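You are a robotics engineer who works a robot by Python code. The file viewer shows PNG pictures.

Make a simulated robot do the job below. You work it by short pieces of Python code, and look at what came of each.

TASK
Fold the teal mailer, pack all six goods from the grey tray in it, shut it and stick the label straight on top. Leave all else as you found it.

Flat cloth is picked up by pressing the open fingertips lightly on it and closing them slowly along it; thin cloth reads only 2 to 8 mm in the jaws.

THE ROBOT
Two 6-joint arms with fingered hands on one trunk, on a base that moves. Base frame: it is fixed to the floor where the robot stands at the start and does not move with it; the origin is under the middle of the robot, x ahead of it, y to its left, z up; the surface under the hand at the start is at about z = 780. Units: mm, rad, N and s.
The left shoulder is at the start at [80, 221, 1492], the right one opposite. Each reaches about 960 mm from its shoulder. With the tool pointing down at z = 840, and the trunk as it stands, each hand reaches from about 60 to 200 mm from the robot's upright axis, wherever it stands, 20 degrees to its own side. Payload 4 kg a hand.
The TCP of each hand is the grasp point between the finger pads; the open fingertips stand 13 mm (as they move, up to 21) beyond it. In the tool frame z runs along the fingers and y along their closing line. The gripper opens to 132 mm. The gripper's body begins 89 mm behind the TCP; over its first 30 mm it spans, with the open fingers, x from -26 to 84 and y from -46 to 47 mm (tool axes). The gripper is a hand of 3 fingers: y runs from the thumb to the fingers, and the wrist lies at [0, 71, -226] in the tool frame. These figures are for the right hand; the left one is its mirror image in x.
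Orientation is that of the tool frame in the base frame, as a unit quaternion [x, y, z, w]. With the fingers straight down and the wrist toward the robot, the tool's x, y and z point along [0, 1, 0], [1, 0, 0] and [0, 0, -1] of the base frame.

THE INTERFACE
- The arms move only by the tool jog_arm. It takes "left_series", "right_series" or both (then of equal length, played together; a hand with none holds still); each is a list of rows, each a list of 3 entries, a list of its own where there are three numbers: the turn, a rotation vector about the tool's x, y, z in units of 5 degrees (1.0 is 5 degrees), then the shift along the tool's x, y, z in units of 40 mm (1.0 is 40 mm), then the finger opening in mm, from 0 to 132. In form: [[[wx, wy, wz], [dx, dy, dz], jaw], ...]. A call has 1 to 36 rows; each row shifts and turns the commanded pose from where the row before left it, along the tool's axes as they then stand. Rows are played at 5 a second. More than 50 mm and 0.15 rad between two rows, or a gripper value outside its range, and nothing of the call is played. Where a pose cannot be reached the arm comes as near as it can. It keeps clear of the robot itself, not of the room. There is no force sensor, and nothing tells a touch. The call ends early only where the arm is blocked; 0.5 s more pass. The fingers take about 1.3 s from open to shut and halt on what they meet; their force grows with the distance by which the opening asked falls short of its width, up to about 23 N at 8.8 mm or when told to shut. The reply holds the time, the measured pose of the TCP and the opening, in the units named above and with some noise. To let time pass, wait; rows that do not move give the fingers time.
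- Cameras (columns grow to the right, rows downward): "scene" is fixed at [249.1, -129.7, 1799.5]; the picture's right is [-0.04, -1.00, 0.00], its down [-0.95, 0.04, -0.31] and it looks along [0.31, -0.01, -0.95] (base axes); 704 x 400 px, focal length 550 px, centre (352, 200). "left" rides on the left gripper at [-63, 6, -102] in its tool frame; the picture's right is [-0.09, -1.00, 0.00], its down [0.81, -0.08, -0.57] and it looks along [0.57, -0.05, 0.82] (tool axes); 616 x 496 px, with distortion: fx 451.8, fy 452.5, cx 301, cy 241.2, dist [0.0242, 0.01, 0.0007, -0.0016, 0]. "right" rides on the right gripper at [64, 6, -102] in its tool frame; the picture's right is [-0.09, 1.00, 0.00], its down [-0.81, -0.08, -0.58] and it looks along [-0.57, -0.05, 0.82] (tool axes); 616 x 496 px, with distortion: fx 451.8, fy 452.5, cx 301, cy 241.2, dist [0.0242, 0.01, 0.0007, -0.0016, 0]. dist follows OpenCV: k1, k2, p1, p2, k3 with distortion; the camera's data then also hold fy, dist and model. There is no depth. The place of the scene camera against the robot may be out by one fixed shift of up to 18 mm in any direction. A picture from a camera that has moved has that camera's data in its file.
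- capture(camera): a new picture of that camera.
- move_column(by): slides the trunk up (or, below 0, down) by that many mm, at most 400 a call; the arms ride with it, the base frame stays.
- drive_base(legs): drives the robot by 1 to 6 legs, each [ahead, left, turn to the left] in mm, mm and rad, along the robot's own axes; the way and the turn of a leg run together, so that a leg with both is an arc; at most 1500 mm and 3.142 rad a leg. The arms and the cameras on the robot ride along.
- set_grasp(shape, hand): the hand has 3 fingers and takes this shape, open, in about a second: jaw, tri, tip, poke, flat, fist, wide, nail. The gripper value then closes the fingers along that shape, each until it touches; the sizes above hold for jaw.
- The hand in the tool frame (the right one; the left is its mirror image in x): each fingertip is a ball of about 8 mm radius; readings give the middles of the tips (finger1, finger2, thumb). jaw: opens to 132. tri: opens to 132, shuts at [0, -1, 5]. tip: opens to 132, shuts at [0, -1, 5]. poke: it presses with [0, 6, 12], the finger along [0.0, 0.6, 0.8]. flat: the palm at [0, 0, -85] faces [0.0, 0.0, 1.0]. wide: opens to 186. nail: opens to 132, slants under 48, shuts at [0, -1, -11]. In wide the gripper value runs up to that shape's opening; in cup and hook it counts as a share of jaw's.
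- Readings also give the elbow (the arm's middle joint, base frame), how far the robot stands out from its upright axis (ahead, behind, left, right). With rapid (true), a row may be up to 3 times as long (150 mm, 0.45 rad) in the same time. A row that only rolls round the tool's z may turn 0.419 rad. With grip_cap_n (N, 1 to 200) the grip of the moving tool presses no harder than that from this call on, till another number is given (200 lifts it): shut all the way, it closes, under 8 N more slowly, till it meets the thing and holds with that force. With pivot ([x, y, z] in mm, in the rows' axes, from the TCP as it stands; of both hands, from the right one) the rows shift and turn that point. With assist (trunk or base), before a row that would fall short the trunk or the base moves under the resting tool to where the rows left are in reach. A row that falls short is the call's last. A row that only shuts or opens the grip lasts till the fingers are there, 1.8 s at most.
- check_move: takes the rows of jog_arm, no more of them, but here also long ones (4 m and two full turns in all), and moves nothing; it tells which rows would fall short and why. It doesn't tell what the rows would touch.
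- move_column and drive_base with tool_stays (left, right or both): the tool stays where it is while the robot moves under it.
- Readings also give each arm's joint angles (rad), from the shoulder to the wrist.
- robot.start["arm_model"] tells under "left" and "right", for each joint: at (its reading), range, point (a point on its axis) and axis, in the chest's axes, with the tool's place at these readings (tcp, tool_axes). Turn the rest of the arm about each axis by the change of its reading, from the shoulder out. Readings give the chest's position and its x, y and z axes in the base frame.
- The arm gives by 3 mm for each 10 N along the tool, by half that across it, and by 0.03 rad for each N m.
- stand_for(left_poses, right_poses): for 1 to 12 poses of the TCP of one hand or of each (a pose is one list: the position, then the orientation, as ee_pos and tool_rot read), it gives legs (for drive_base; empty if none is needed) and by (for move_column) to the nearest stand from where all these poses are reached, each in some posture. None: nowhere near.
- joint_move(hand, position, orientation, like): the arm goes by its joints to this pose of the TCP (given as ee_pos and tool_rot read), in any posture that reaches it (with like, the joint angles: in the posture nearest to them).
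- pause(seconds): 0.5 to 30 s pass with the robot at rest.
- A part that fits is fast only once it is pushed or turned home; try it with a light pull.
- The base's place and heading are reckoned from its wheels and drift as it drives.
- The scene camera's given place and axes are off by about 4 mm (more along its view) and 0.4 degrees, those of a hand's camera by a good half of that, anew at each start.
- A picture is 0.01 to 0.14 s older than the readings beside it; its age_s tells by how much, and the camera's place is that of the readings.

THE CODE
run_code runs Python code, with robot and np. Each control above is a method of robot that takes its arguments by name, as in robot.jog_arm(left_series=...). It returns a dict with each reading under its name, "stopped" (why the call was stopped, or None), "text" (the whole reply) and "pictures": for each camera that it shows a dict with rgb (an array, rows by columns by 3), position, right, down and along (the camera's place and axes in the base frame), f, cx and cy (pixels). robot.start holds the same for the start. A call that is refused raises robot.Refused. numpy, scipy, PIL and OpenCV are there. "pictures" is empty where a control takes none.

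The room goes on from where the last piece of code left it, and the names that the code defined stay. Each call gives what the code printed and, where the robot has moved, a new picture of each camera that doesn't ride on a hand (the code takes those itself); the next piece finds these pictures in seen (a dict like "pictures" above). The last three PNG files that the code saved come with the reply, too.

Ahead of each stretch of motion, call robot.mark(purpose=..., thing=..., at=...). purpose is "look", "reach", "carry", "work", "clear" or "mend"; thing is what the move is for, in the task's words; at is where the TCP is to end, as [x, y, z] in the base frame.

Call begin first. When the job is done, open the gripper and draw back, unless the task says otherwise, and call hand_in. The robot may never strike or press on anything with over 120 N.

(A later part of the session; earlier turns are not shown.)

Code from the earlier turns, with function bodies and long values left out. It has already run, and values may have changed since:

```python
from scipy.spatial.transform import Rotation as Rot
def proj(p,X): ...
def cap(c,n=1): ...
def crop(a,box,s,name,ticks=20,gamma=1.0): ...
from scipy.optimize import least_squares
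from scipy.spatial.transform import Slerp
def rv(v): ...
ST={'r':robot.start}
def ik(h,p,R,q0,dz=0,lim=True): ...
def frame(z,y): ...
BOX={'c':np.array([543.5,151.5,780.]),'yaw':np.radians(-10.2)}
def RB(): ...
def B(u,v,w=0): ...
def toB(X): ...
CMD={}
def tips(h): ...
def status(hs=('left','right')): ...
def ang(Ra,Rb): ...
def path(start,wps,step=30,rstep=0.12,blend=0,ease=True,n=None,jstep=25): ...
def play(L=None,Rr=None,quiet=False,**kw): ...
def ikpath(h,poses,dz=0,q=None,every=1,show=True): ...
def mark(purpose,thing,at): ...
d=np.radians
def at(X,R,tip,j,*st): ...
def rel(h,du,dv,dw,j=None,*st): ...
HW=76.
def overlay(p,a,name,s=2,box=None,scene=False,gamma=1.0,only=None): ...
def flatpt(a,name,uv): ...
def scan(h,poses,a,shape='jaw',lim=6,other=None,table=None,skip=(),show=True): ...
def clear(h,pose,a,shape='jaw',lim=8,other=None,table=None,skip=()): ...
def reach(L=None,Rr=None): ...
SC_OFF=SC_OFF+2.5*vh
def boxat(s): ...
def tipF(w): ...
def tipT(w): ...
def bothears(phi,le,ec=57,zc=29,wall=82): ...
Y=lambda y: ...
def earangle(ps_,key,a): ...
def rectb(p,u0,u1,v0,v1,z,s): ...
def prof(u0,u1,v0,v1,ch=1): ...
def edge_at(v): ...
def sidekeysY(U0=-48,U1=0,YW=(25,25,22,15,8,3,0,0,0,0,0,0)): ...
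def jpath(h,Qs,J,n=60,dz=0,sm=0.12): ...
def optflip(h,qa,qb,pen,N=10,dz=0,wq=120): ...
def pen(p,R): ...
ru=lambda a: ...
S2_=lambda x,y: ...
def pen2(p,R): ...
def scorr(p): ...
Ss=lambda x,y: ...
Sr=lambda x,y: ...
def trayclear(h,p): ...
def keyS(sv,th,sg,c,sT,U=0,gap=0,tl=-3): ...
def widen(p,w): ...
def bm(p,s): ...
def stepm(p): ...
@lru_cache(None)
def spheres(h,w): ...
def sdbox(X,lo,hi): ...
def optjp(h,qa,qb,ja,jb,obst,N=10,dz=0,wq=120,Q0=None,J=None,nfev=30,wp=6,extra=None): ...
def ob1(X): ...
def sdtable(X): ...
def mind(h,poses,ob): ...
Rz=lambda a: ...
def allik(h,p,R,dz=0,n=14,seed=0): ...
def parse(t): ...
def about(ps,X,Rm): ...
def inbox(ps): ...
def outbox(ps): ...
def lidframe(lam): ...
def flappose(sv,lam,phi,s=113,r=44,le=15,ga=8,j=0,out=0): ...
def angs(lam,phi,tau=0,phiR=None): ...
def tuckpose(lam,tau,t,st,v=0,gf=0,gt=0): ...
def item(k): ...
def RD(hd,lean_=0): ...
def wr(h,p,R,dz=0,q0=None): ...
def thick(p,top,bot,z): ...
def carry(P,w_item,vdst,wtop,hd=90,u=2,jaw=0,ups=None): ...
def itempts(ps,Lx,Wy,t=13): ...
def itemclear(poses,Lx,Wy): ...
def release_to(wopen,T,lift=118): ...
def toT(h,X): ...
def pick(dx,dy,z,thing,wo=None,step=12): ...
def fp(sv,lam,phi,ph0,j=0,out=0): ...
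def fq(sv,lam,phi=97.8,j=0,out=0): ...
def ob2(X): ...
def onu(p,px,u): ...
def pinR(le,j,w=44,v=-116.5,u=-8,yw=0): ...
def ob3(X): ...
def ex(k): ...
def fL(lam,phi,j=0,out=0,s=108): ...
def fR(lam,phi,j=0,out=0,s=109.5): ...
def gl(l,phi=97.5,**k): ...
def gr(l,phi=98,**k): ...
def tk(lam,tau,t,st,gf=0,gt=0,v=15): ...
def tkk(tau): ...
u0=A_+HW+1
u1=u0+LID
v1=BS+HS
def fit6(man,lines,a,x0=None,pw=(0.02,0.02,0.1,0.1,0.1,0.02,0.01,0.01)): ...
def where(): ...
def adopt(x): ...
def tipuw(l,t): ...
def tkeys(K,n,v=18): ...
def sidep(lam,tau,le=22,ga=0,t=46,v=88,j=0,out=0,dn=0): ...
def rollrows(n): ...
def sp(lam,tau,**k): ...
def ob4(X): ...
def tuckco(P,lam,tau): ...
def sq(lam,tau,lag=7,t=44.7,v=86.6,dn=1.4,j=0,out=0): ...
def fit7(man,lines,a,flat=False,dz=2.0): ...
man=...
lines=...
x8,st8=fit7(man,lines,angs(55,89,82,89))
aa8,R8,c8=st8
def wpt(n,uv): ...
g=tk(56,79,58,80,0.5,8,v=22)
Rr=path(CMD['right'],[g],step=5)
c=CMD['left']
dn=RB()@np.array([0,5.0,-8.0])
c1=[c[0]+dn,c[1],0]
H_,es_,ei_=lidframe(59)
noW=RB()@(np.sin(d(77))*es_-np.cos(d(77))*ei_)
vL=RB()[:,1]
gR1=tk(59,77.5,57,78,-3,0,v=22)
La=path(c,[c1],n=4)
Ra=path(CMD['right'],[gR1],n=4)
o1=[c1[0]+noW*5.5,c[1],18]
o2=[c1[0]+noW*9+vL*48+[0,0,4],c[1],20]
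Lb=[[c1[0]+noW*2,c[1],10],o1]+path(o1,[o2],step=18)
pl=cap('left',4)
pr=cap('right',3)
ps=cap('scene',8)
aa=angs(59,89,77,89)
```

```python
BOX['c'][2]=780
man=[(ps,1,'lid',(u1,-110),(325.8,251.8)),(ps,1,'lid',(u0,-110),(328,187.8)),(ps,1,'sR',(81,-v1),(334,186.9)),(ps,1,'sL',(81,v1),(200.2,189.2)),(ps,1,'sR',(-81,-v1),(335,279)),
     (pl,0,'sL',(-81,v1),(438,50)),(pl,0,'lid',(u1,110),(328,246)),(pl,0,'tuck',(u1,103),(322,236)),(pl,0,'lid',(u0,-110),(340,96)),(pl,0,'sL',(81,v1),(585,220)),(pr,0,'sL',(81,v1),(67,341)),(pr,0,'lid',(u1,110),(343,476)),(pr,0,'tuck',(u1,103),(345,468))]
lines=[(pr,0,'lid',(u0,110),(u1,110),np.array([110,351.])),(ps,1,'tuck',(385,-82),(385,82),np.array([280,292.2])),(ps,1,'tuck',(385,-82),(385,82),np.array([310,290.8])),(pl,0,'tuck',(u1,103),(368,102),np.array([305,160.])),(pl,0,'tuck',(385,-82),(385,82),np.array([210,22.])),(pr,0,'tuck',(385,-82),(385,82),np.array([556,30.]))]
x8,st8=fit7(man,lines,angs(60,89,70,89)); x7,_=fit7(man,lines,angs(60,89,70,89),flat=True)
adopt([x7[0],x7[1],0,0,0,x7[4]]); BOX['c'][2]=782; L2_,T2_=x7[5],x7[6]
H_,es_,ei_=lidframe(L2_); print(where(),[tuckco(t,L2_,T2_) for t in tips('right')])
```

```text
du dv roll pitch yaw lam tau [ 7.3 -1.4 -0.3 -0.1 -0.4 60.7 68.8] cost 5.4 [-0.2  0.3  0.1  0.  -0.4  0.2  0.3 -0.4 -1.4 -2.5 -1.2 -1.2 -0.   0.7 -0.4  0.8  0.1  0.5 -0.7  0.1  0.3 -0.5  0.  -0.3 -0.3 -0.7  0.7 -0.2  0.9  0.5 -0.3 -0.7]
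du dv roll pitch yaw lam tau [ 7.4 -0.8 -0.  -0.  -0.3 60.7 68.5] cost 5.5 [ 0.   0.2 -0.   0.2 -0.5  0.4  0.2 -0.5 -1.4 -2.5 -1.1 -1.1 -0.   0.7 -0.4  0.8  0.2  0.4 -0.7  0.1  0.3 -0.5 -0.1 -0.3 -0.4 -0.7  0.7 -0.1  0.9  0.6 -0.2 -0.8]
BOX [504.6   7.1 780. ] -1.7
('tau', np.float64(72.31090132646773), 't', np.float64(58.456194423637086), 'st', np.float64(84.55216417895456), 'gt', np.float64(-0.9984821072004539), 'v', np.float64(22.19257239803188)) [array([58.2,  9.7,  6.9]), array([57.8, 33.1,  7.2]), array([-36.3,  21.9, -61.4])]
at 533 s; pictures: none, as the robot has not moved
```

```python
aa=angs(L2_,89,T2_,89); cL=CMD['left']; print(np.round(RB().T@cL[1],2))
best=[]
for vs in (35,45):
 for zu in (-0.05,-0.15):
  for el in (28,36,44):
   for ro in (-25,-12,0,12):
    for j in (40,60):
      z=np.array([zu,-np.cos(d(el)),-np.sin(d(el))]); z/=np.linalg.norm(z); up=np.array([0,0,1.])-z*z[2]; up/=np.linalg.norm(up); sd=np.cross(up,z)
      y=np.cos(d(ro))*up+np.sin(d(ro))*sd*np.sign(sd[0]); R_=RB()@frame(z,y); p_=at(B(92,vs,60),R_,tipT(j),j)
      cl=[c for c in clear('left',p_,aa,lim=25,other=('right',CMD['right']),table=-200) if not (c[1] in('thd','thm') and c[2] in('B','lid','eBL'))]
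      q,e=ik('left',p_[0],p_[1],np.array([0.1,0.3,0,1.1,0.6,-1.4,-2.0]))
      best.append((min([c[0] for c in cl]+[25]),vs,zu,el,ro,j,round(float(np.degrees(ang(cL[1],R_)))),np.round(q,2).tolist(),round(float(e),1),cl[:1]))
best=[b for b in best if b[8]<0.5]; print(len(best))
for b in sorted(best,key=lambda b:-min(b[0],14)+b[6]*0.05)[:12]: print(b)
```

```text
[[ 0.56 -0.74  0.37]
 [-0.05 -0.48 -0.88]
 [ 0.82  0.48 -0.31]]
38
(10.5, 35, -0.15, 36, -12, 60, 47, [-0.11, 0.72, 0.0, 0.21, 0.37, -0.86, -2.05], 0.1, [(10.5, 'thp', 'lid')])
(10.5, 45, -0.15, 36, -12, 60, 47, [-0.09, 0.69, 0.0, 0.28, 0.36, -0.89, -2.06], 0.0, [(10.5, 'thp', 'lid')])
(7.7, 35, -0.15, 44, -12, 60, 48, [-0.16, 0.57, 0.0, 0.55, 0.16, -1.0, -1.87], 0.0, [(7.7, 'f2d', 'lid')])
(7.7, 45, -0.15, 44, -12, 60, 48, [-0.15, 0.56, 0.0, 0.56, 0.16, -1.01, -1.89], 0.0, [(7.7, 'f2d', 'lid')])
(5.3, 45, -0.05, 28, -25, 60, 36, [-0.03, 0.5, 0.0, 0.54, 0.59, -0.86, -2.26], 0.0, [(5.3, 'thp', 'lid')])
(5.4, 35, -0.05, 44, -12, 60, 48, [-0.17, 0.5, 0.0, 0.69, 0.12, -1.04, -1.7], 0.0, [(5.4, 'thp', 'lid')])
(5.4, 45, -0.05, 44, -12, 60, 48, [-0.16, 0.49, 0.0, 0.7, 0.12, -1.05, -1.72], 0.0, [(5.4, 'thp', 'lid')])
(5.1, 35, -0.05, 36, -12, 40, 46, [-0.1, 0.59, 0.0, 0.44, 0.32, -0.92, -1.89], 0.0, [(5.1, 'f2d', 'lid')])
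(5.1, 45, -0.05, 36, -12, 40, 46, [-0.08, 0.58, 0.0, 0.45, 0.32, -0.93, -1.9], 0.0, [(5.1, 'f2d', 'lid')])
(4.5, 35, -0.05, 36, -12, 60, 46, [-0.11, 0.53, 0.0, 0.57, 0.3, -0.98, -1.85], 0.0, [(4.5, 'thp', 'lid')])
(4.5, 45, -0.05, 36, -12, 60, 46, [-0.09, 0.53, 0.0, 0.58, 0.3, -0.99, -1.87], 0.0, [(4.5, 'thp', 'lid')])
(3.5, 35, -0.05, 28, -25, 60, 36, [-0.05, 0.5, 0.0, 0.54, 0.58, -0.85, -2.24], 0.0, [(3.5, 'cam', 'dL')])
at 533 s; pictures: none, as the robot has not moved
```

```python
best=[]
def stopp(vs,ws,zu,el,ro,j,us=92):
    z=np.array([zu,-np.cos(d(el)),-np.sin(d(el))]); z/=np.linalg.norm(z); up=np.array([0,0,1.])-z*z[2]; up/=np.linalg.norm(up); sd=np.cross(up,z)
    y=np.cos(d(ro))*up+np.sin(d(ro))*sd*np.sign(sd[0]); return at(B(us,vs,ws),RB()@frame(z,y),tipT(j),j)
for vs in (45,58):
 for ws in (66,):
  for zu in (0.03,-0.04,-0.1):
   for el in (38,46,54):
    for ro in (-30,-20,-10):
     for j in (45,60,80):
      p_=stopp(vs,ws,zu,el,ro,j)
      q,e=ik('left',p_[0],p_[1],np.array([-0.1,0.5,0,0.7,0.3,-1.0,-2.0]))
      if e>0.3 or q[3]<0.62: continue
      cl=[c for c in clear('left',p_,aa,lim=25,other=('right',CMD['right']),table=-200) if not (c[1] in('thd','thm') and c[2] in('B','lid','eBL'))]
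      best.append((min([c[0] for c in cl]+[25]),vs,ws,zu,el,ro,j,round(float(np.degrees(ang(cL[1],p_[1])))),np.round(q,2).tolist(),cl[:2]))
for b in sorted(best,key=lambda b:-min(b[0],14)+b[7]*0.05)[:10]: print(b)
```

```text
(14.5, 45, 66, -0.04, 54, -10, 80, 53, [-0.25, 0.47, 0.0, 0.81, -0.08, -1.18, -1.52], [(14.5, 'thp', 'lid'), (15.4, 'thp', 'B')])
(14.5, 58, 66, -0.04, 54, -10, 80, 53, [-0.23, 0.46, 0.0, 0.83, -0.08, -1.19, -1.55], [(14.5, 'thp', 'lid'), (15.4, 'thp', 'B')])
(13.4, 45, 66, -0.1, 54, -10, 80, 52, [-0.25, 0.49, 0.0, 0.78, -0.07, -1.16, -1.64], [(13.4, 'f2d', 'lid'), (16.3, 'thp', 'lid')])
(13.4, 58, 66, -0.1, 54, -10, 80, 52, [-0.22, 0.47, 0.0, 0.8, -0.06, -1.17, -1.66], [(13.4, 'f2d', 'lid'), (16.3, 'thp', 'lid')])
(12.2, 45, 66, -0.1, 46, -20, 80, 44, [-0.17, 0.41, 0.0, 0.86, 0.12, -1.06, -1.88], [(12.2, 'f2d', 'lid'), (12.8, 'f2p', 'Othm')])
(12.5, 45, 66, -0.1, 46, -10, 80, 50, [-0.18, 0.49, 0.0, 0.75, 0.09, -1.13, -1.73], [(12.5, 'thp', 'lid'), (13.2, 'thp', 'B')])
(12.5, 58, 66, -0.1, 46, -10, 80, 50, [-0.16, 0.48, 0.0, 0.76, 0.09, -1.14, -1.75], [(12.5, 'thp', 'lid'), (13.2, 'thp', 'B')])
(12.6, 45, 66, 0.03, 54, -10, 80, 54, [-0.26, 0.45, 0.0, 0.84, -0.1, -1.2, -1.4], [(12.6, 'thp', 'lid'), (13.6, 'thp', 'B')])
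(12.6, 58, 66, 0.03, 54, -10, 80, 54, [-0.24, 0.44, 0.0, 0.86, -0.09, -1.21, -1.42], [(12.6, 'thp', 'lid'), (13.6, 'thp', 'B')])
(11.2, 45, 66, -0.04, 46, -20, 80, 43, [-0.18, 0.39, 0.0, 0.91, 0.09, -1.07, -1.77], [(11.2, 'thp', 'lid'), (12.0, 'thp', 'B')])
at 533 s; pictures: none, as the robot has not moved
```

```python
g=stopp(40,64,-0.08,52,-14,82,us=91.5); hv=stopp(46,72,-0.08,52,-14,82,us=106)
print(clear('left',g,aa,lim=16,other=('right',CMD['right']),table=-200),toB(g[0]))
sl=Slerp([0,1],Rot.from_matrix([cL[1],g[1]]))
L=path(cL,[[B(-62,158,152),sl(0.2).as_matrix(),40],[B(40,140,140),sl(0.7).as_matrix(),76],[hv[0]+RB()@np.array([0,35,16.]),g[1],82],hv+[22],g+[8]],step=36,rstep=0.13,blend=0.6)
print(len(L),[list(map(int,toB(p[0]))) for p in L]); Qq,_=ikpath('left',L); print(np.round(Qq[:,[0,1,3,4,5,6]].T,2))
a=scan('left',L[:-2],aa,lim=20,other=('right',[CMD['right']]),table=-200); ok=reach(L,None); print(a,ok)
```

```text
[(1.0, 'thd', 'B'), (2.3, 'thm', 'B'), (2.6, 'thm', 'lid'), (3.6, 'thd', 'lid'), (11.5, 'f2d', 'lid'), (13.4, 'thp', 'lid'), (14.2, 'thp', 'B'), (24.6, 'f2p', 'Othm')] [74.95  6.53 97.56]
13 [[-86, 145, 144], [-58, 155, 150], [-28, 152, 148], [0, 146, 144], [29, 140, 140], [50, 119, 135], [66, 89, 129], [82, 59, 123], [89, 35, 116], [88, 18, 107], [84, 10, 102], [78, 7, 99], [74, 6, 97]]
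left ik err max 0.0 at 11 min [-0.24 -0.3   0.    0.8  -0.03 -1.21 -2.81] max [ 0.42  0.48  0.    1.58  0.99 -0.84 -1.67] end [-0.24  0.45  0.    0.83 -0.03 -1.13 -1.67]
[[ 0.42  0.36  0.27  0.19  0.11  0.03 -0.05 -0.13 -0.18 -0.21 -0.23 -0.24 -0.24]
 [-0.3  -0.22 -0.14 -0.03  0.09  0.18  0.27  0.39  0.46  0.48  0.48  0.46  0.45]
 [ 1.55  1.58  1.56  1.5   1.4   1.29  1.17  1.    0.88  0.81  0.8   0.82  0.83]
 [ 0.99  0.75  0.54  0.37  0.23  0.14  0.06  0.   -0.02 -0.03 -0.03 -0.03 -0.03]
 [-0.84 -0.89 -0.95 -1.02 -1.11 -1.16 -1.19 -1.21 -1.18 -1.14 -1.13 -1.13 -1.13]
 [-2.81 -2.57 -2.36 -2.19 -2.08 -1.97 -1.87 -1.79 -1.73 -1.7  -1.68 -1.67 -1.67]]
left near: [(7.3, 6, 'thd', 'sL'), (9.1, 6, 'thd', 'rL'), (10.4, 6, 'thd', 'iL'), (10.5, 6, 'thd', 'B'), (10.8, 3, 'f2d', 'dL'), (10.8, 3, 'f2d', 'lid'), (11.4, 6, 'thd', 'dL'), (11.4, 6, 'thd', 'lid')]
7.3 True
at 533 s; pictures: scene
```

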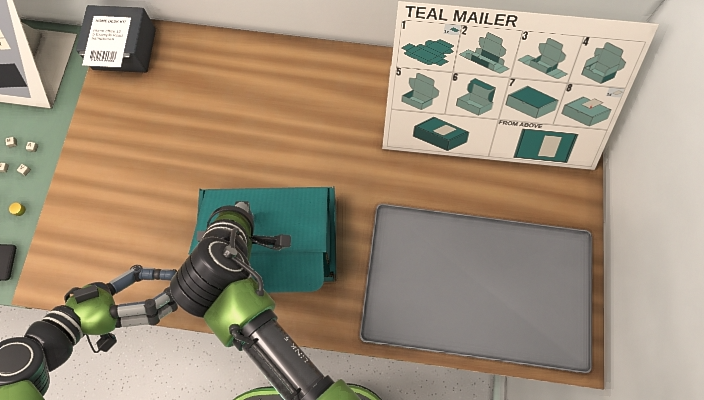

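```python
L=path(cL,[[B(-62,166,156),sl(0.2).as_matrix(),40],[B(48,148,150),sl(0.7).as_matrix(),76],[hv[0]+RB()@np.array([2,38,24.]),g[1],82],hv+[22],g+[8]],step=36,rstep=0.13,blend=0.6)
a=scan('left',L[:-2],aa,lim=20,other=('right',[CMD['right']]),table=-200); ok=reach(L,None); print(len(L),a,ok)
if a>11 and ok:
    mark('reach','mailer back wall, to steady the box',g[0]); play(L,None); status(['right'])
    pl=cap('left',4); pr=cap('right',3); ps=cap('scene',8)
    overlay(pl,aa,'a.png',1.6,gamma=0.7); overlay(pr,aa,'b.png',1.4,gamma=0.7)
    overlay(ps,aa,'c.png',4,(100,110,400,340),scene=True,gamma=0.7,only=['lid','tuck','F','base','rL','rR'])
```

```text
left near: [(10.9, 10, 'thd', 'B'), (12.2, 10, 'thd', 'lid'), (12.4, 10, 'thm', 'lid'), (12.6, 10, 'thm', 'B'), (17.1, 6, 'thd', 'sL'), (19.3, 6, 'thd', 'rL'), (30.1, 7, 'f2m', 'Othp'), (30.7, 7, 'f2d', 'Othm')]
13 10.9 True
at 533 s; pictures: scene
```

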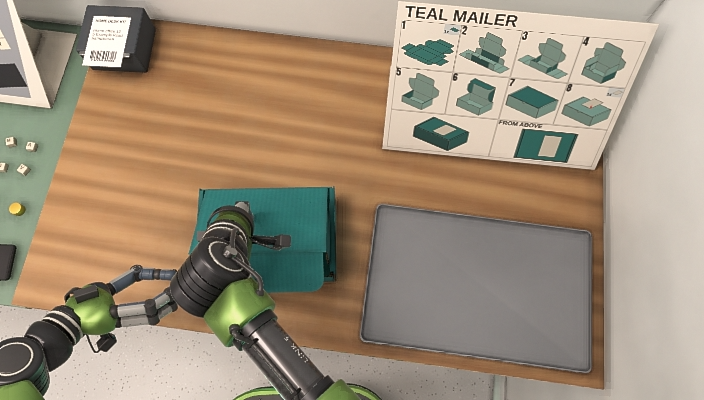

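```python
mark('reach','mailer back wall, to steady the box',g[0]); play(L,None); status(['right'])
pl=cap('left',4); pr=cap('right',3); ps=cap('scene',8)
overlay(pl,aa,'a.png',1.6,gamma=0.7); overlay(pr,aa,'b.png',1.4,gamma=0.7)
overlay(ps,aa,'c.png',4,(100,110,400,340),scene=True,gamma=0.7,only=['lid','tuck','F','base','rL','rR'])
```

```text
left B [ 77.92   7.1  100.7 ] err(B) [2.97 0.57 3.14] rot err [-0.2   0.18  0.07] w 82.9 wide q [-0.24  0.43  0.    0.88 -0.03 -1.15 -1.67]
   tipsB [[49.9, -27.6, 123.8], [72.4, -35.1, 126.4], [94.1, 40.4, 66.0]]
t 536.2 stopped None chest z 1551.6
right B [-47.16  21.39 131.  ] err(B) [-0.13 -1.15  1.75] rot err [ 0.2   0.03 -0.02] w 97.3 jaw q [-0.71  0.02  0.    1.54 -0.56 -1.03 -2.24]
   tipsB [[-103.9, 9.6, 123.0], [-103.7, 33.0, 123.5], [12.6, 21.6, 129.9]]
t 536.2 stopped None chest z 1551.6
at 536 s; pictures: scene, a.png, b.png, c.png
```

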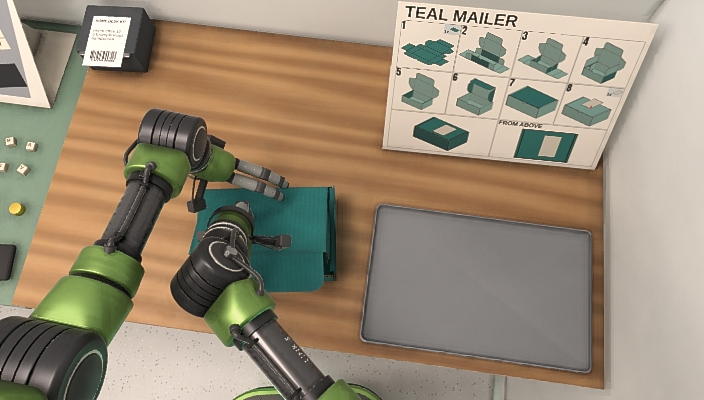

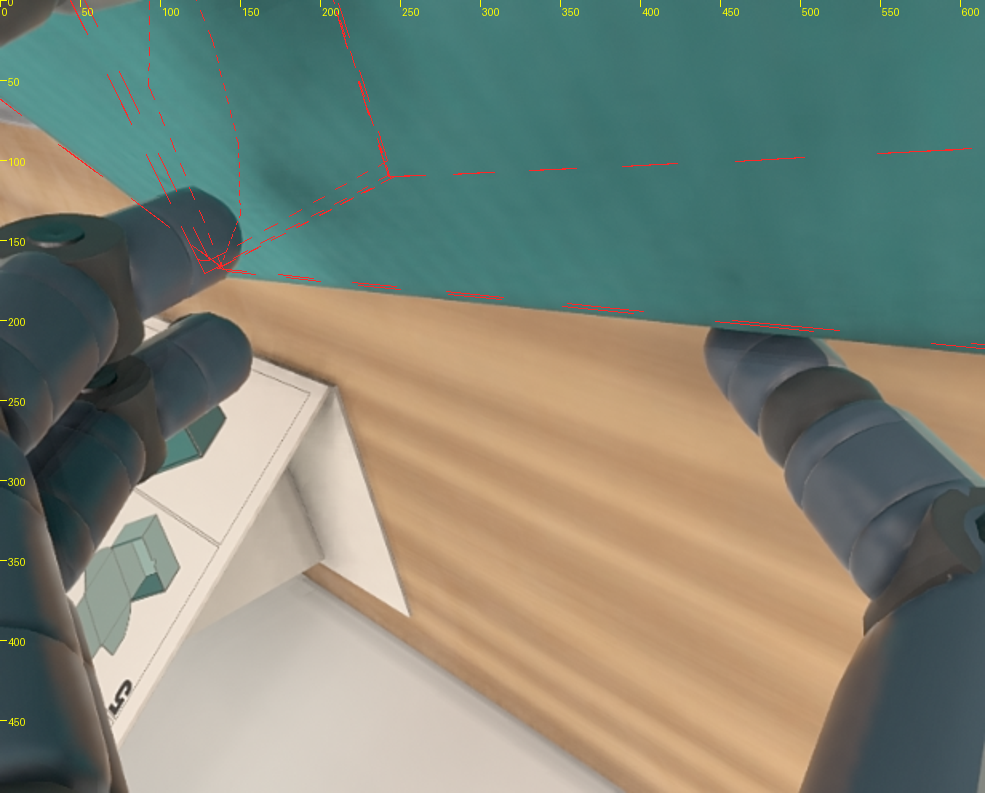

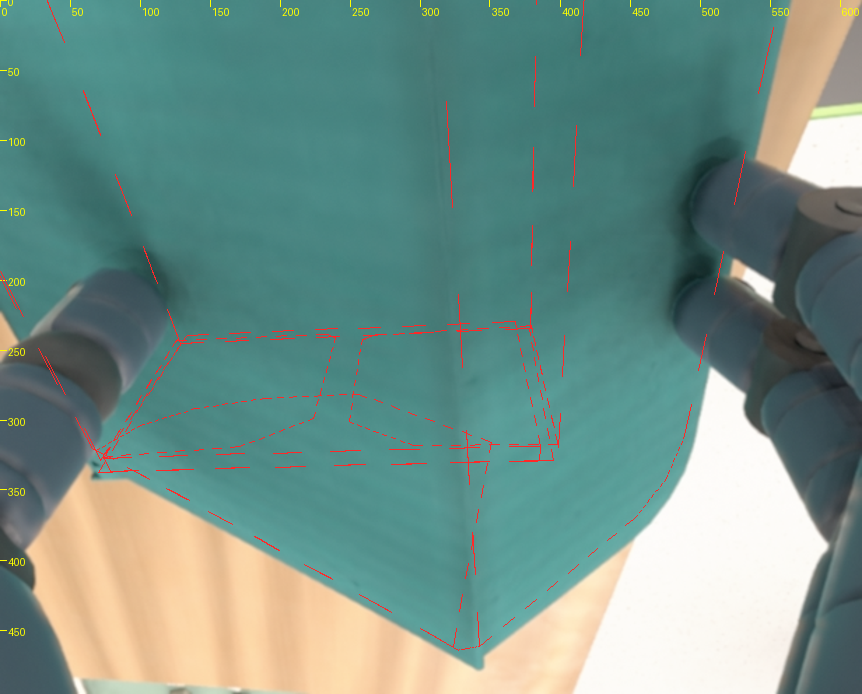

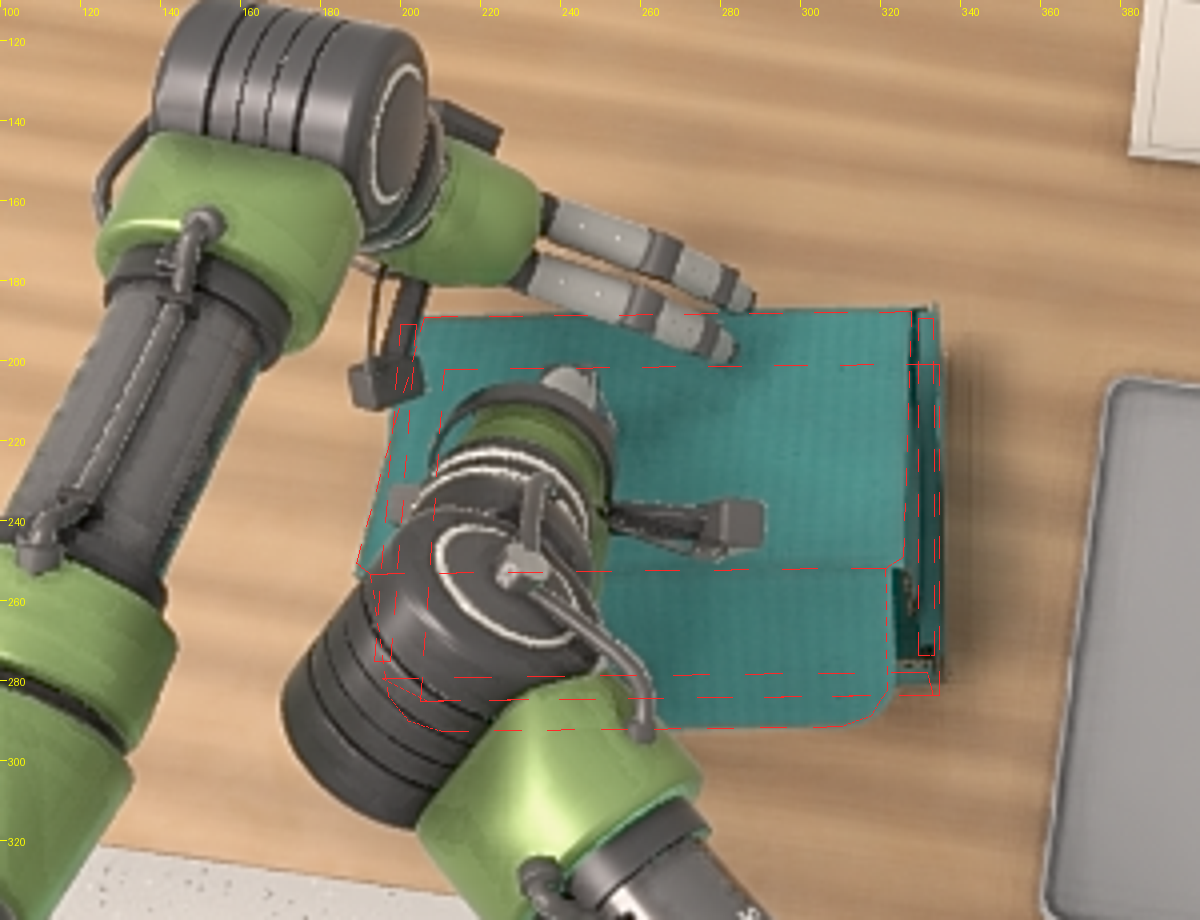

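```python
Rr,KK=tkeys([(60.7,68.5,58.5,84.5,-4,-1),(60.7,78,57,88,-4.5,3),(60,88,56,94,-4.5,5),(58.5,95,55,99,-4.5,5)],9,v=22.2)
L=path(CMD['left'],[rel('left',-2.5,0,0)],n=2); Rr=[CMD['right']]+Rr
print([round(p[2]) for p in Rr],[round(float(np.degrees(ang(a[1],b[1]))),1) for a,b in zip([CMD['right']]+Rr,Rr)])
scan('right',Rr[1:],[angs(k[0],89,k[1]+4,89) for k in KK],lim=12,other=('left',L))
if reach(L,Rr):
    mark('work','mailer tuck flap, fold in',Rr[-1][0]); play(L,Rr)
    pl=cap('left',3); pr=cap('right',4); ps=cap('scene',12); aa=angs(58.5,89,95,89)
    overlay(pr,aa,'b.png',1.6,gamma=0.7)
    overlay(ps,aa,'c.png',6,(170,170,370,310),scene=True,gamma=0.7,only=['lid','tuck','F','base','rL','rR'])
```

```text
[98, 97, 95, 92, 89, 85, 81, 77, 74, 73] [0.0, 0.9, 2.0, 2.5, 2.5, 2.5, 2.6, 1.9, 1.6, 0.5]
right near: [(-0.7, 7, 'f1d', 'tuck'), (-0.7, 7, 'f2d', 'tuck'), (-0.2, 0, 'thd', 'lid'), (22.6, 1, 'thm', 'Of2p'), (24.4, 1, 'thd', 'Of2p'), (25.0, 0, 'thp', 'Of2p'), (25.3, 1, 'thm', 'Of2m'), (26.8, 1, 'thd', 'Of2m')]
left B [74.95  5.91 98.5 ] err(B) [ 2.5  -0.62  0.94] rot err [-0.02 -0.18 -0.17] w 82.4 wide q [-0.24  0.42  0.    0.89 -0.03 -1.15 -1.67]
   tipsB [[46.6, -28.7, 121.3], [69.1, -36.3, 124.1], [91.7, 40.3, 65.9]]
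right B [-40.66  21.38 134.5 ] err(B) [-0.2  -0.82  2.26] rot err [0.19 0.47 0.09] w 77.1 jaw q [-0.81 -0.07  0.    1.54 -0.96 -0.91 -1.9 ]
   tipsB [[-86.3, 9.9, 112.4], [-85.2, 33.1, 113.3], [1.7, 21.2, 144.8]]
t 538.5 stopped None chest z 1551.7
at 539 s; pictures: scene, b.png, c.png
```

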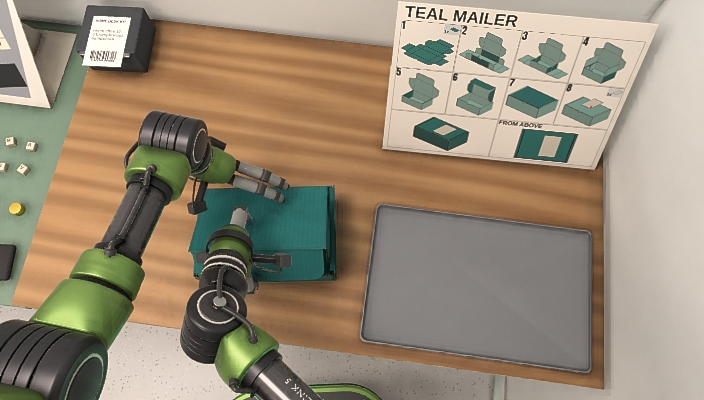

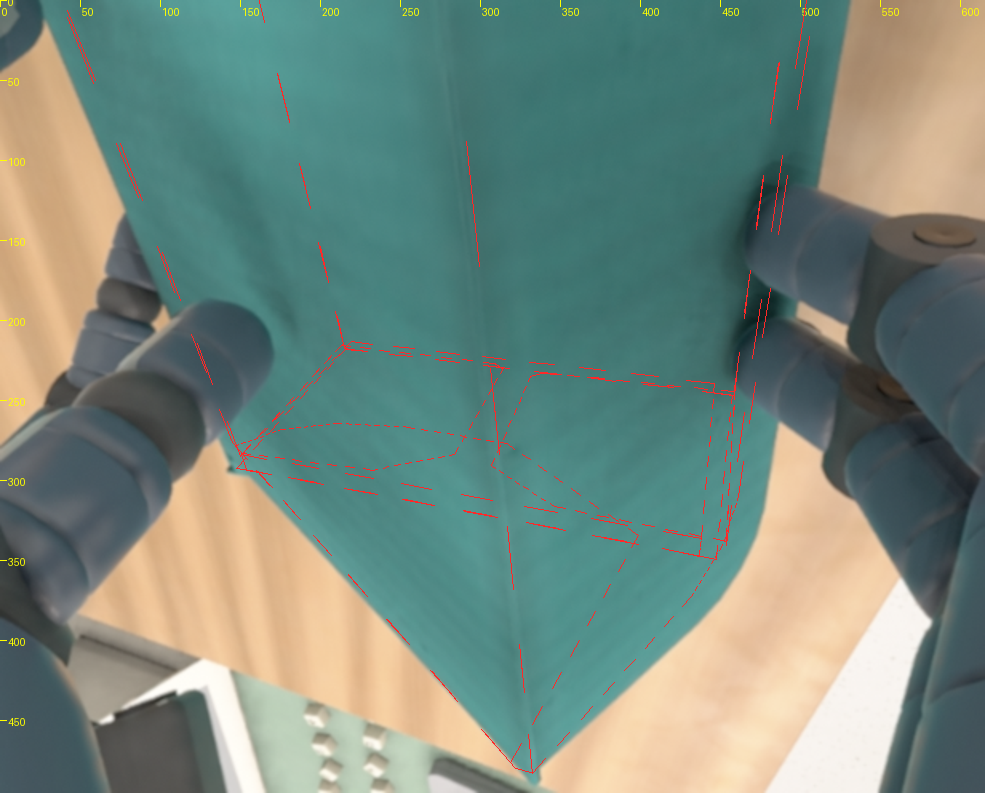

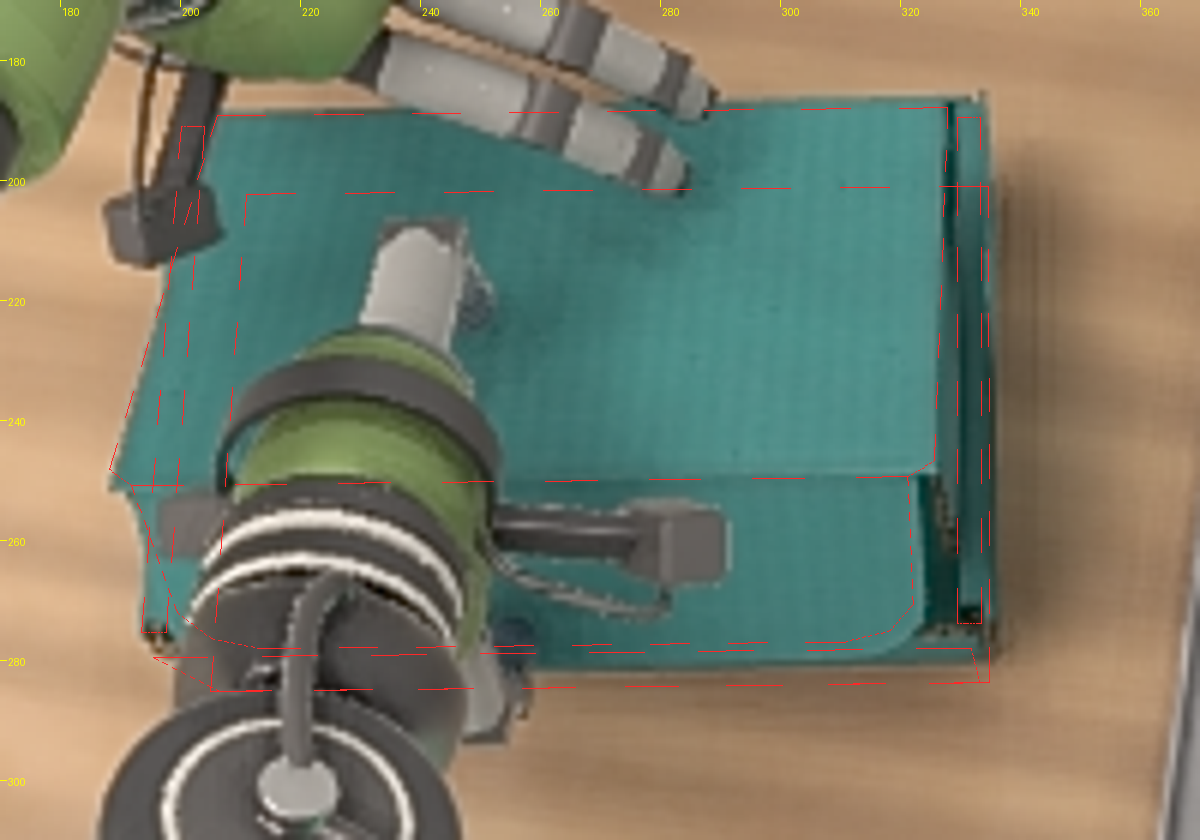

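```python
BOX['c'][2]=780
man=[(ps,1,'lid',(u1,-110),(326,249)),(ps,1,'lid',(u1,110),(188.5,251.3)),(ps,1,'lid',(u0,-110),(327.5,186.8)),(ps,1,'sR',(81,-v1),(333.8,185.6)),(ps,1,'F',(-156.5,-117),(332,274.7)),
     (pr,0,'sL',(81,v1),(144,293)),(pr,0,'lid',(u1,110),(335,486)),(pr,0,'tuck',(u1,103),(336,478))]
lines=[(pr,0,'lid',(u0,110),(u1,110),np.array([200,341.])),(ps,1,'tuck',(385,-82),(385,82),np.array([280,280.5])),(ps,1,'tuck',(385,-82),(385,82),np.array([310,279.2])),(pr,0,'tuck',(u1,103),(368,102),np.array([428,393.])),(pr,0,'tuck',(385,-82),(385,82),np.array([524,30.]))]
x7,_=fit7(man,lines,angs(59,89,90,89),flat=True)
adopt([x7[0],x7[1],0,0,0,x7[4]]); BOX['c'][2]=782; L3_,T3_=x7[5],x7[6]
H_,es_,ei_=lidframe(L3_); print(where(),[tuckco(t,L3_,T3_) for t in tips('right')])
for l,t in ((L3_,T3_),(58.5,98),(58.5,104),(61,104),(64,104),(68,102.5),(72,100)): print(round(l,1),round(t,1),tipuw(l,t)+[0,2])
crop(ps,(290,262,345,292),20,'a.png',10,gamma=0.6)
```

```text
du dv roll pitch yaw lam tau [ 2.4 -0.   0.   0.   0.4 59.6 88.7] cost 1.4 [ 0.  -0.2 -0.3 -0.   0.2 -0.5 -0.6 -0.   0.3  1.5  0.2 -0.   0.1 -0.  -0.2 -0.4  0.2 -0.4  0.3  0.4  0.3]
BOX [507.   7. 780.] -1.3
('tau', np.float64(96.83527503439876), 't', np.float64(52.639215767706894), 'st', np.float64(101.03154836065872), 'gt', np.float64(6.068978059269334), 'v', np.float64(22.796992158936348)) [array([56.5, 10.5,  6.8]), array([55.1, 33.7,  6.2]), array([-17.3,  21.3, -51.2])]
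59.6 88.7 [-91.   97.7]
58.5 98 [-80.4  95.5]
58.5 104 [-73.3  92.8]
61 104 [-73.7  86.1]
64 104 [-73.8  78. ]
68 102.5 [-75.1  67.6]
72 100 [-76.9  57.1]
at 539 s; pictures: a.png
```

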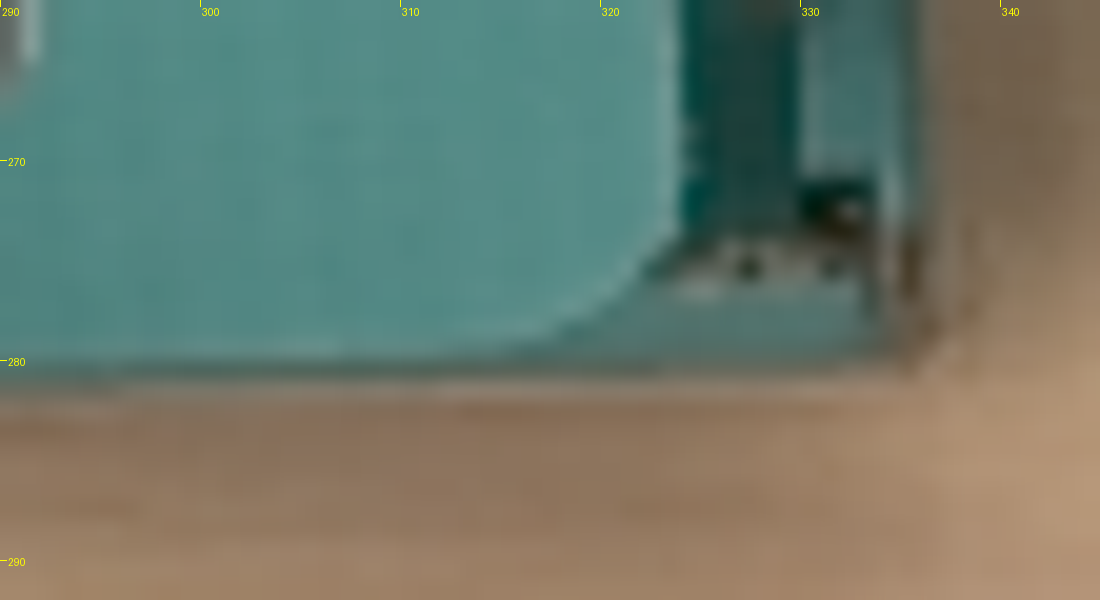

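```python
Rr,KK=tkeys([(59.6,88.7,52.6,101,-7.5,6),(59.3,96,52.3,105,-7.5,4),(59.5,103.5,52,109,-7.5,2)],6,v=22.8)
print([round(p[2]) for p in Rr],[round(float(np.degrees(ang(a[1],b[1]))),1) for a,b in zip([CMD['right']]+Rr,Rr)])
if reach(None,Rr):
    mark('work','mailer tuck flap, fold in',Rr[-1][0]); play(None,Rr); status(['left'])
    pr=cap('right',4); ps=cap('scene',12); aa=angs(59.5,89,103.5,89)
    overlay(pr,aa,'b.png',1.6,gamma=0.7)
    crop(ps,(180,235,345,295),8,'a.png',10,gamma=0.6)
```

```text
[71, 67, 64, 60, 57, 55] [0.8, 1.8, 1.9, 2.3, 2.4, 1.0]
right B [-41.95  22.73 133.  ] err(B) [-0.36 -0.07  2.86] rot err [0.26 0.1  0.04] w 66.8 jaw q [-0.88 -0.1   0.    1.49 -1.27 -0.88 -1.61]
   tipsB [[-77.2, 11.0, 106.2], [-77.2, 35.2, 106.9], [-5.5, 22.7, 149.8]]
t 540.3 stopped None chest z 1551.6
left B [72.48  5.26 98.1 ] err(B) [ 2.4  -0.84  0.54] rot err [-0.02 -0.18 -0.17] w 80.5 wide q [-0.24  0.42  0.    0.89 -0.03 -1.15 -1.67]
   tipsB [[43.9, -29.2, 120.9], [66.4, -37.0, 123.7], [89.7, 39.5, 65.6]]
t 540.3 stopped None chest z 1551.6
at 541 s; pictures: scene, b.png, a.png
```

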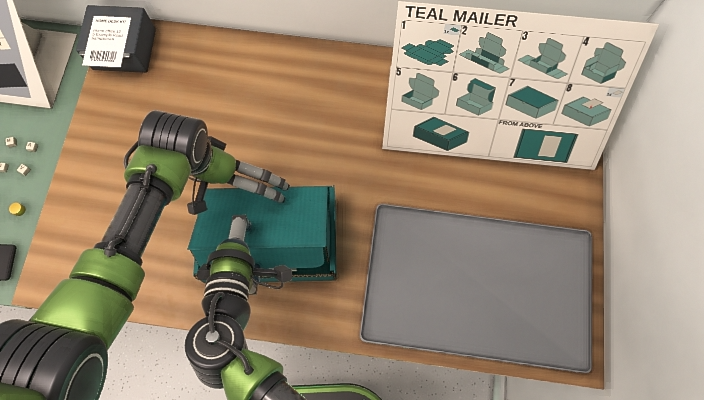

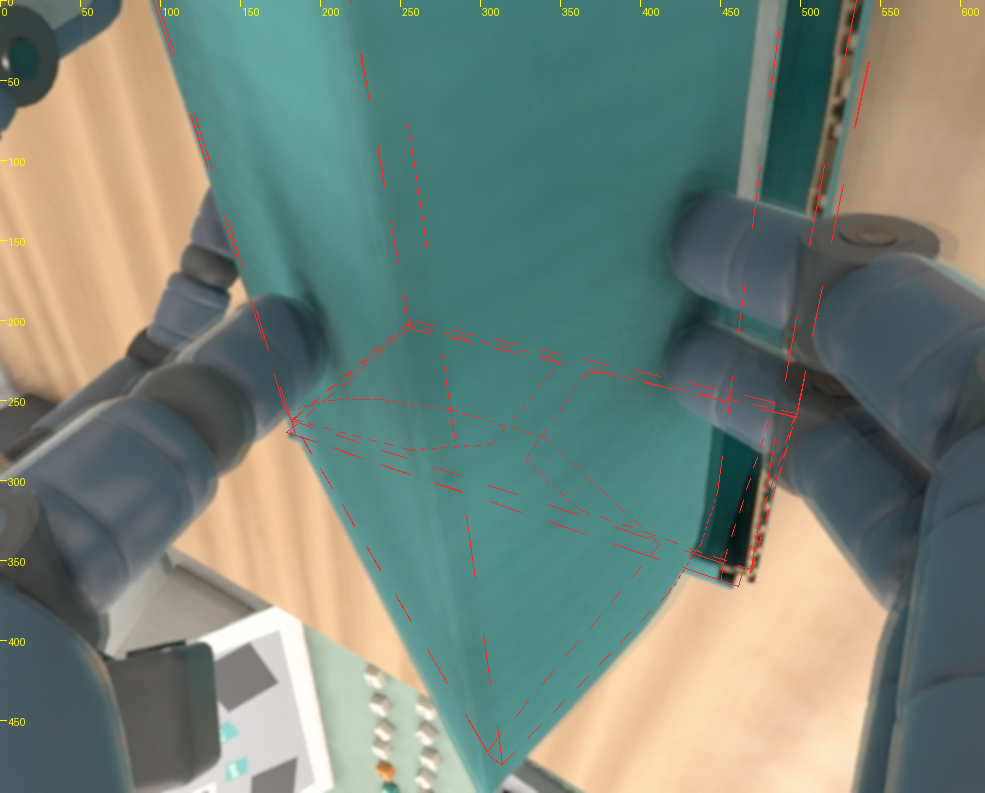

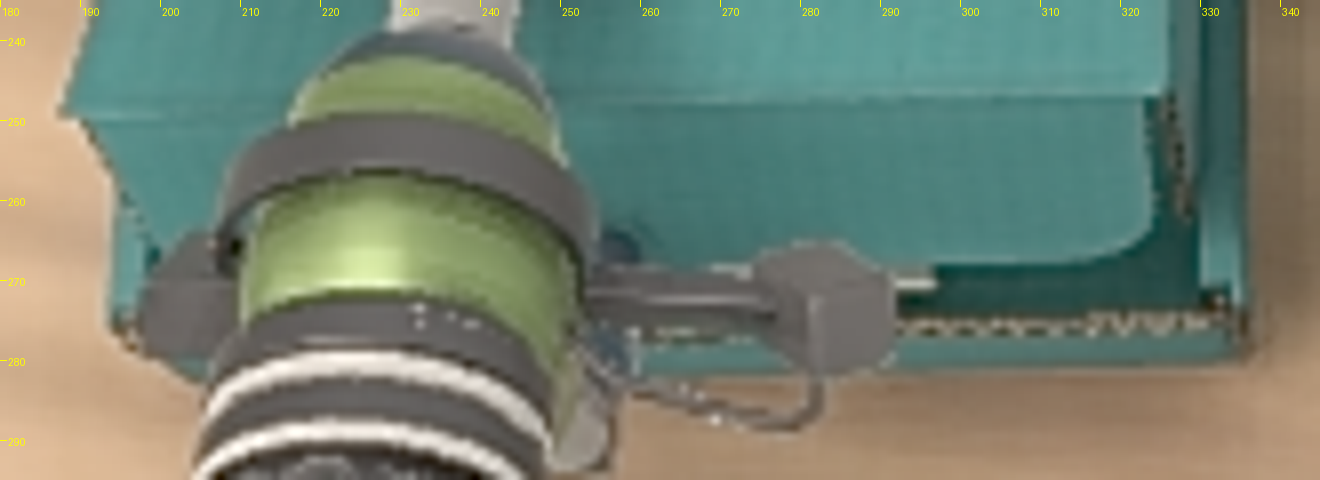

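```python
H_,es_,ei_=lidframe(58.3); print(where())
Rr,KK=tkeys([(58.3,106,53.5,108.5,-4.5,0),(60,105.3,52,110,-4.5,-2.5),(64,103.5,46,114,-4.5,-3),(69,101,36,118,-4,-3)],7,v=22.8)
print([round(p[2]) for p in Rr],[round(float(np.linalg.norm(a[0]-b[0])),1) for a,b in zip([CMD['right']]+Rr,Rr)])
scan('right',Rr,[angs(k[0],89,k[1]+3,89) for k in KK],lim=14,other=('left',[CMD['left']]))
if reach(None,Rr):
    mark('work','mailer lid, shut it with the tuck inside',Rr[-1][0]); play(None,Rr)
    pr=cap('right',4); ps=cap('scene',12); aa=angs(69,89,101,89)
    overlay(pr,aa,'b.png',1.6,gamma=0.7)
    crop(ps,(180,180,345,295),8,'a.png',10,gamma=0.6)
```

```text
('tau', np.float64(111.70797022646188), 't', np.float64(54.42034518373173), 'st', np.float64(109.66770837181878), 'gt', np.float64(-0.04843437035441056), 'v', np.float64(22.8))
[54, 52, 49, 46, 43, 40, 39] [0.6, 3.5, 3.6, 3.5, 3.0, 2.8, 1.1]
right near: [(-2.7, 3, 'thd', 'lid'), (-2.1, 3, 'f1d', 'tuck'), (-2.1, 3, 'f2d', 'tuck'), (12.2, 1, 'thm', 'lid'), (14.0, 6, 'f1d', 'F'), (14.0, 6, 'f2d', 'F')]
right B [-53.81  21.16 118.8 ] err(B) [ 0.52 -1.64  1.29] rot err [ 0.26 -0.1   0.04] w 53.2 jaw q [-0.91 -0.11  0.    1.46 -1.3  -0.9  -1.55]
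   tipsB [[-81.7, 9.5, 97.4], [-81.6, 33.1, 97.5], [-22.5, 21.1, 131.9]]
t 542.9 stopped None chest z 1551.7
at 543 s; pictures: scene, b.png, a.png
```

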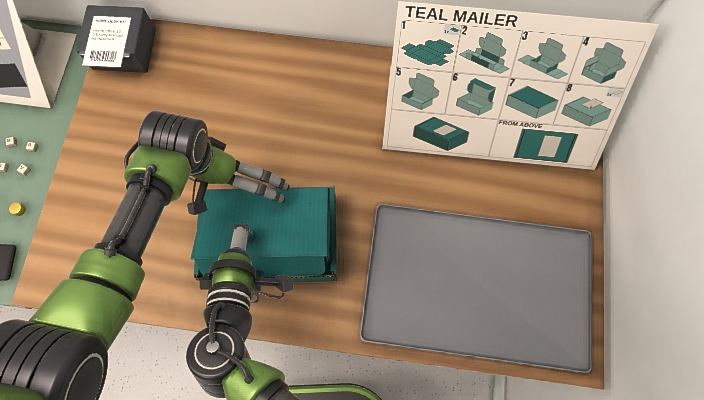

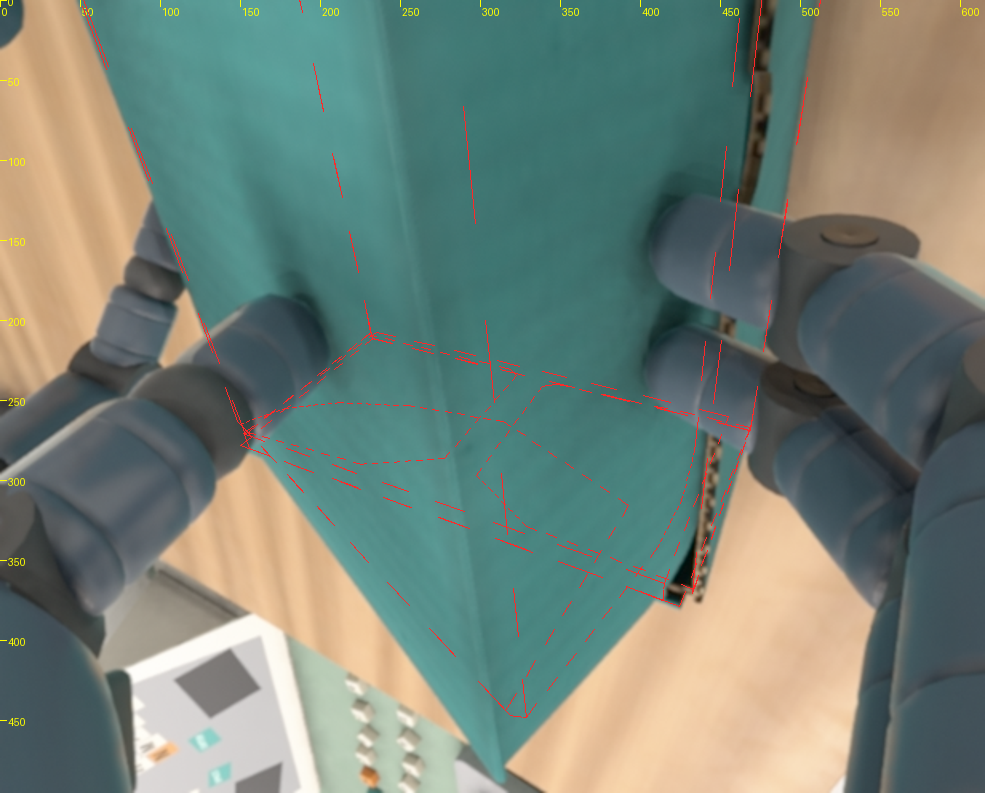

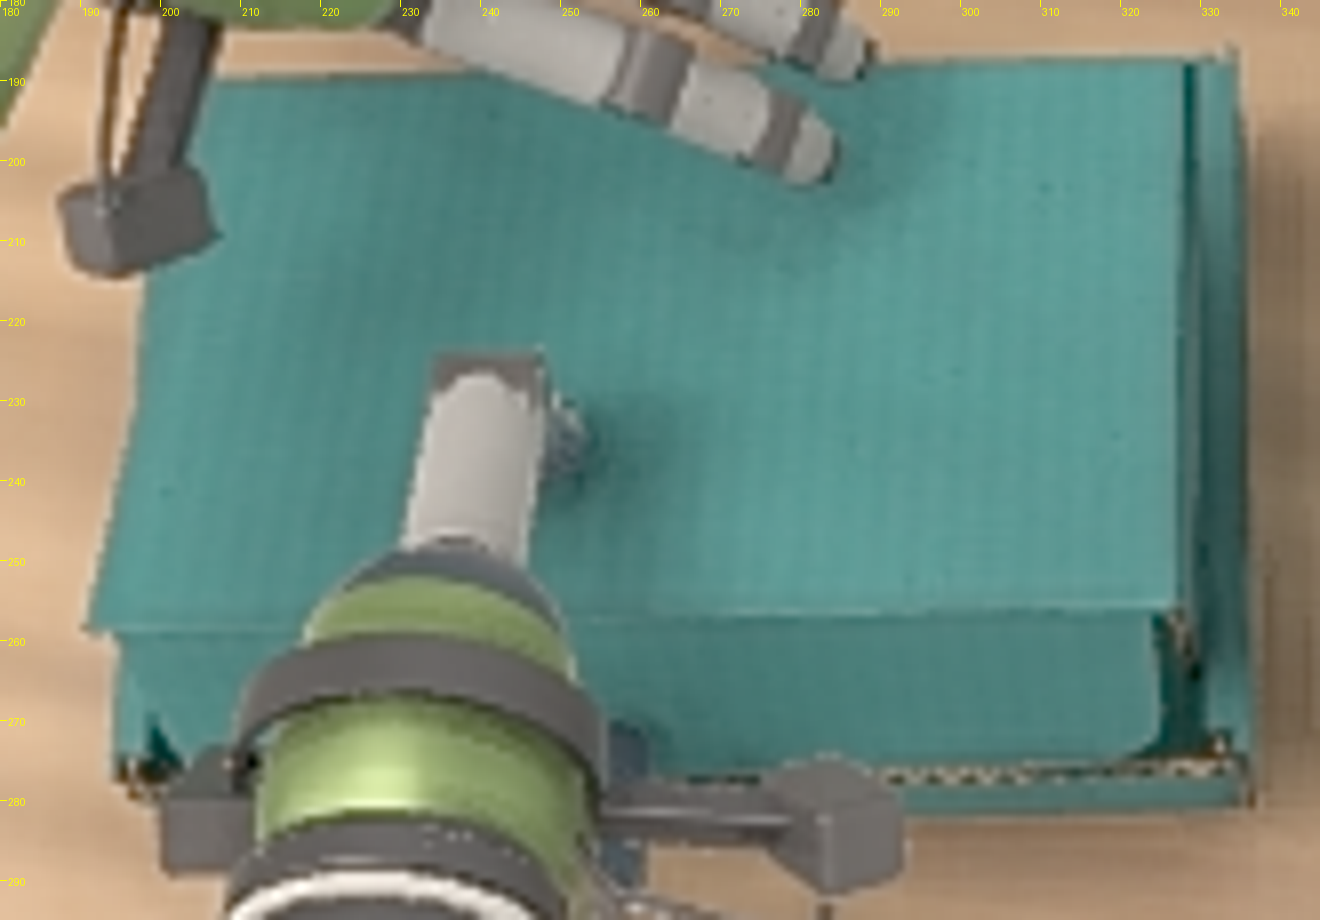

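```python
BOX['c'][2]=780
man=[(ps,1,'lid',(u1,-110),(327,256)),(ps,1,'lid',(u1,110),(190.5,258.5)),(ps,1,'lid',(u0,-110),(328,187.7)),(ps,1,'sR',(81,-v1),(334,186.3)),(ps,1,'F',(-156.5,-117),(333,275.8)),
     (pr,0,'sL',(-81,v1),(436,374)),(pr,0,'lid',(u1,110),(313,486)),(pr,0,'tuck',(u1,103),(316,478))]
lines=[(pr,0,'lid',(u0,110),(u1,110),np.array([200,340.])),(pr,0,'tuck',(u1,103),(368,102),np.array([400,384.])),(pr,0,'lid',(u0,-110),(u0,110),np.array([72,60.])),(pr,0,'lid',(u1,-103),(u1,103),np.array([238,50.]))]
x7,st7=fit7(man,lines,angs(66,89,101,89),flat=True); x8,_=fit7(man,lines,angs(66,89,101,89))
BOX['c'][2]=782
print(ST['r']['text']); print([np.round(toT('right',t),1) for t in tips('right')])
pr2=cap('right',3); crop(pr2,(100,130,300,300),5,'a.png',20,gamma=0.7)
```

```text
du dv roll pitch yaw lam tau [-2.5 -0.9  0.  -0.   0.3 64.7 97.2] cost 2.1 [ 0.1 -0.5  0.2  0.2 -0.1 -0.4 -0.6  0.3  0.   1.5 -0.4  0.7 -0.2 -0.1 -0.8 -0.5  0.7  0.   0.5  0.1]
du dv roll pitch yaw lam tau [-1.9 -1.5 -0.3 -0.5  0.2 64.6 97.4] cost 1.7 [ 0.  -0.1  0.   0.4  0.2 -0.7 -0.3 -0.   0.1  1.5 -0.4  0.7 -0.2  0.1 -0.7 -0.3  0.5  0.   0.   0. ]
t: 542.9
left_ee_pos: [579.3, 10.6, 880.1]
left_tool_rot: [0.926, -0.19, 0.013, 0.327]
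left_width: 82.0
left_shape: wide
left_fingertips: [[-12.1, 48.4, 5.6], [11.8, 47.9, 6.3], [0.1, -50.2, 3.5]]
left_joint angles: [-0.241, 0.421, 0.0, 0.892, -0.03, -1.155, -1.667]
left_elbow: [259.6, 177.3, 1225.6]
right_ee_pos: [453.7, 29.4, 900.8]
right_tool_rot: [-0.675, 0.691, -0.183, 0.182]
right_width: 53.2
right_shape: jaw
right_fingertips: [[11.7, 34.8, 4.6], [-11.9, 34.7, 4.7], [0.0, -33.7, 4.3]]
right_joint angles: [-0.911, -0.108, 0.0, 1.456, -1.3, -0.899, -1.555]
right_elbow: [76.9, -224.1, 1175.3]
right joints allow a turn about the tool's z of: [1.396, -0.698]
trunk travel left (down, up): [-804.0, 36.0]
robot x, y, heading: [2.0, -1.8, -0.002]
stands out: [636.0, 290.0, 308.0, 321.0]
chest position: [3.2, -0.5, 1551.7]
chest axes: [[1.0, -0.0001, -0.0022], [0.0001, 1.0, 0.0], [0.0022, 0.0, 1.0]]
[array([11.7, 34.8,  4.6]), array([-11.9,  34.7,   4.7]), array([  0. , -33.7,   4.3])]
at 543 s; pictures: a.png
```

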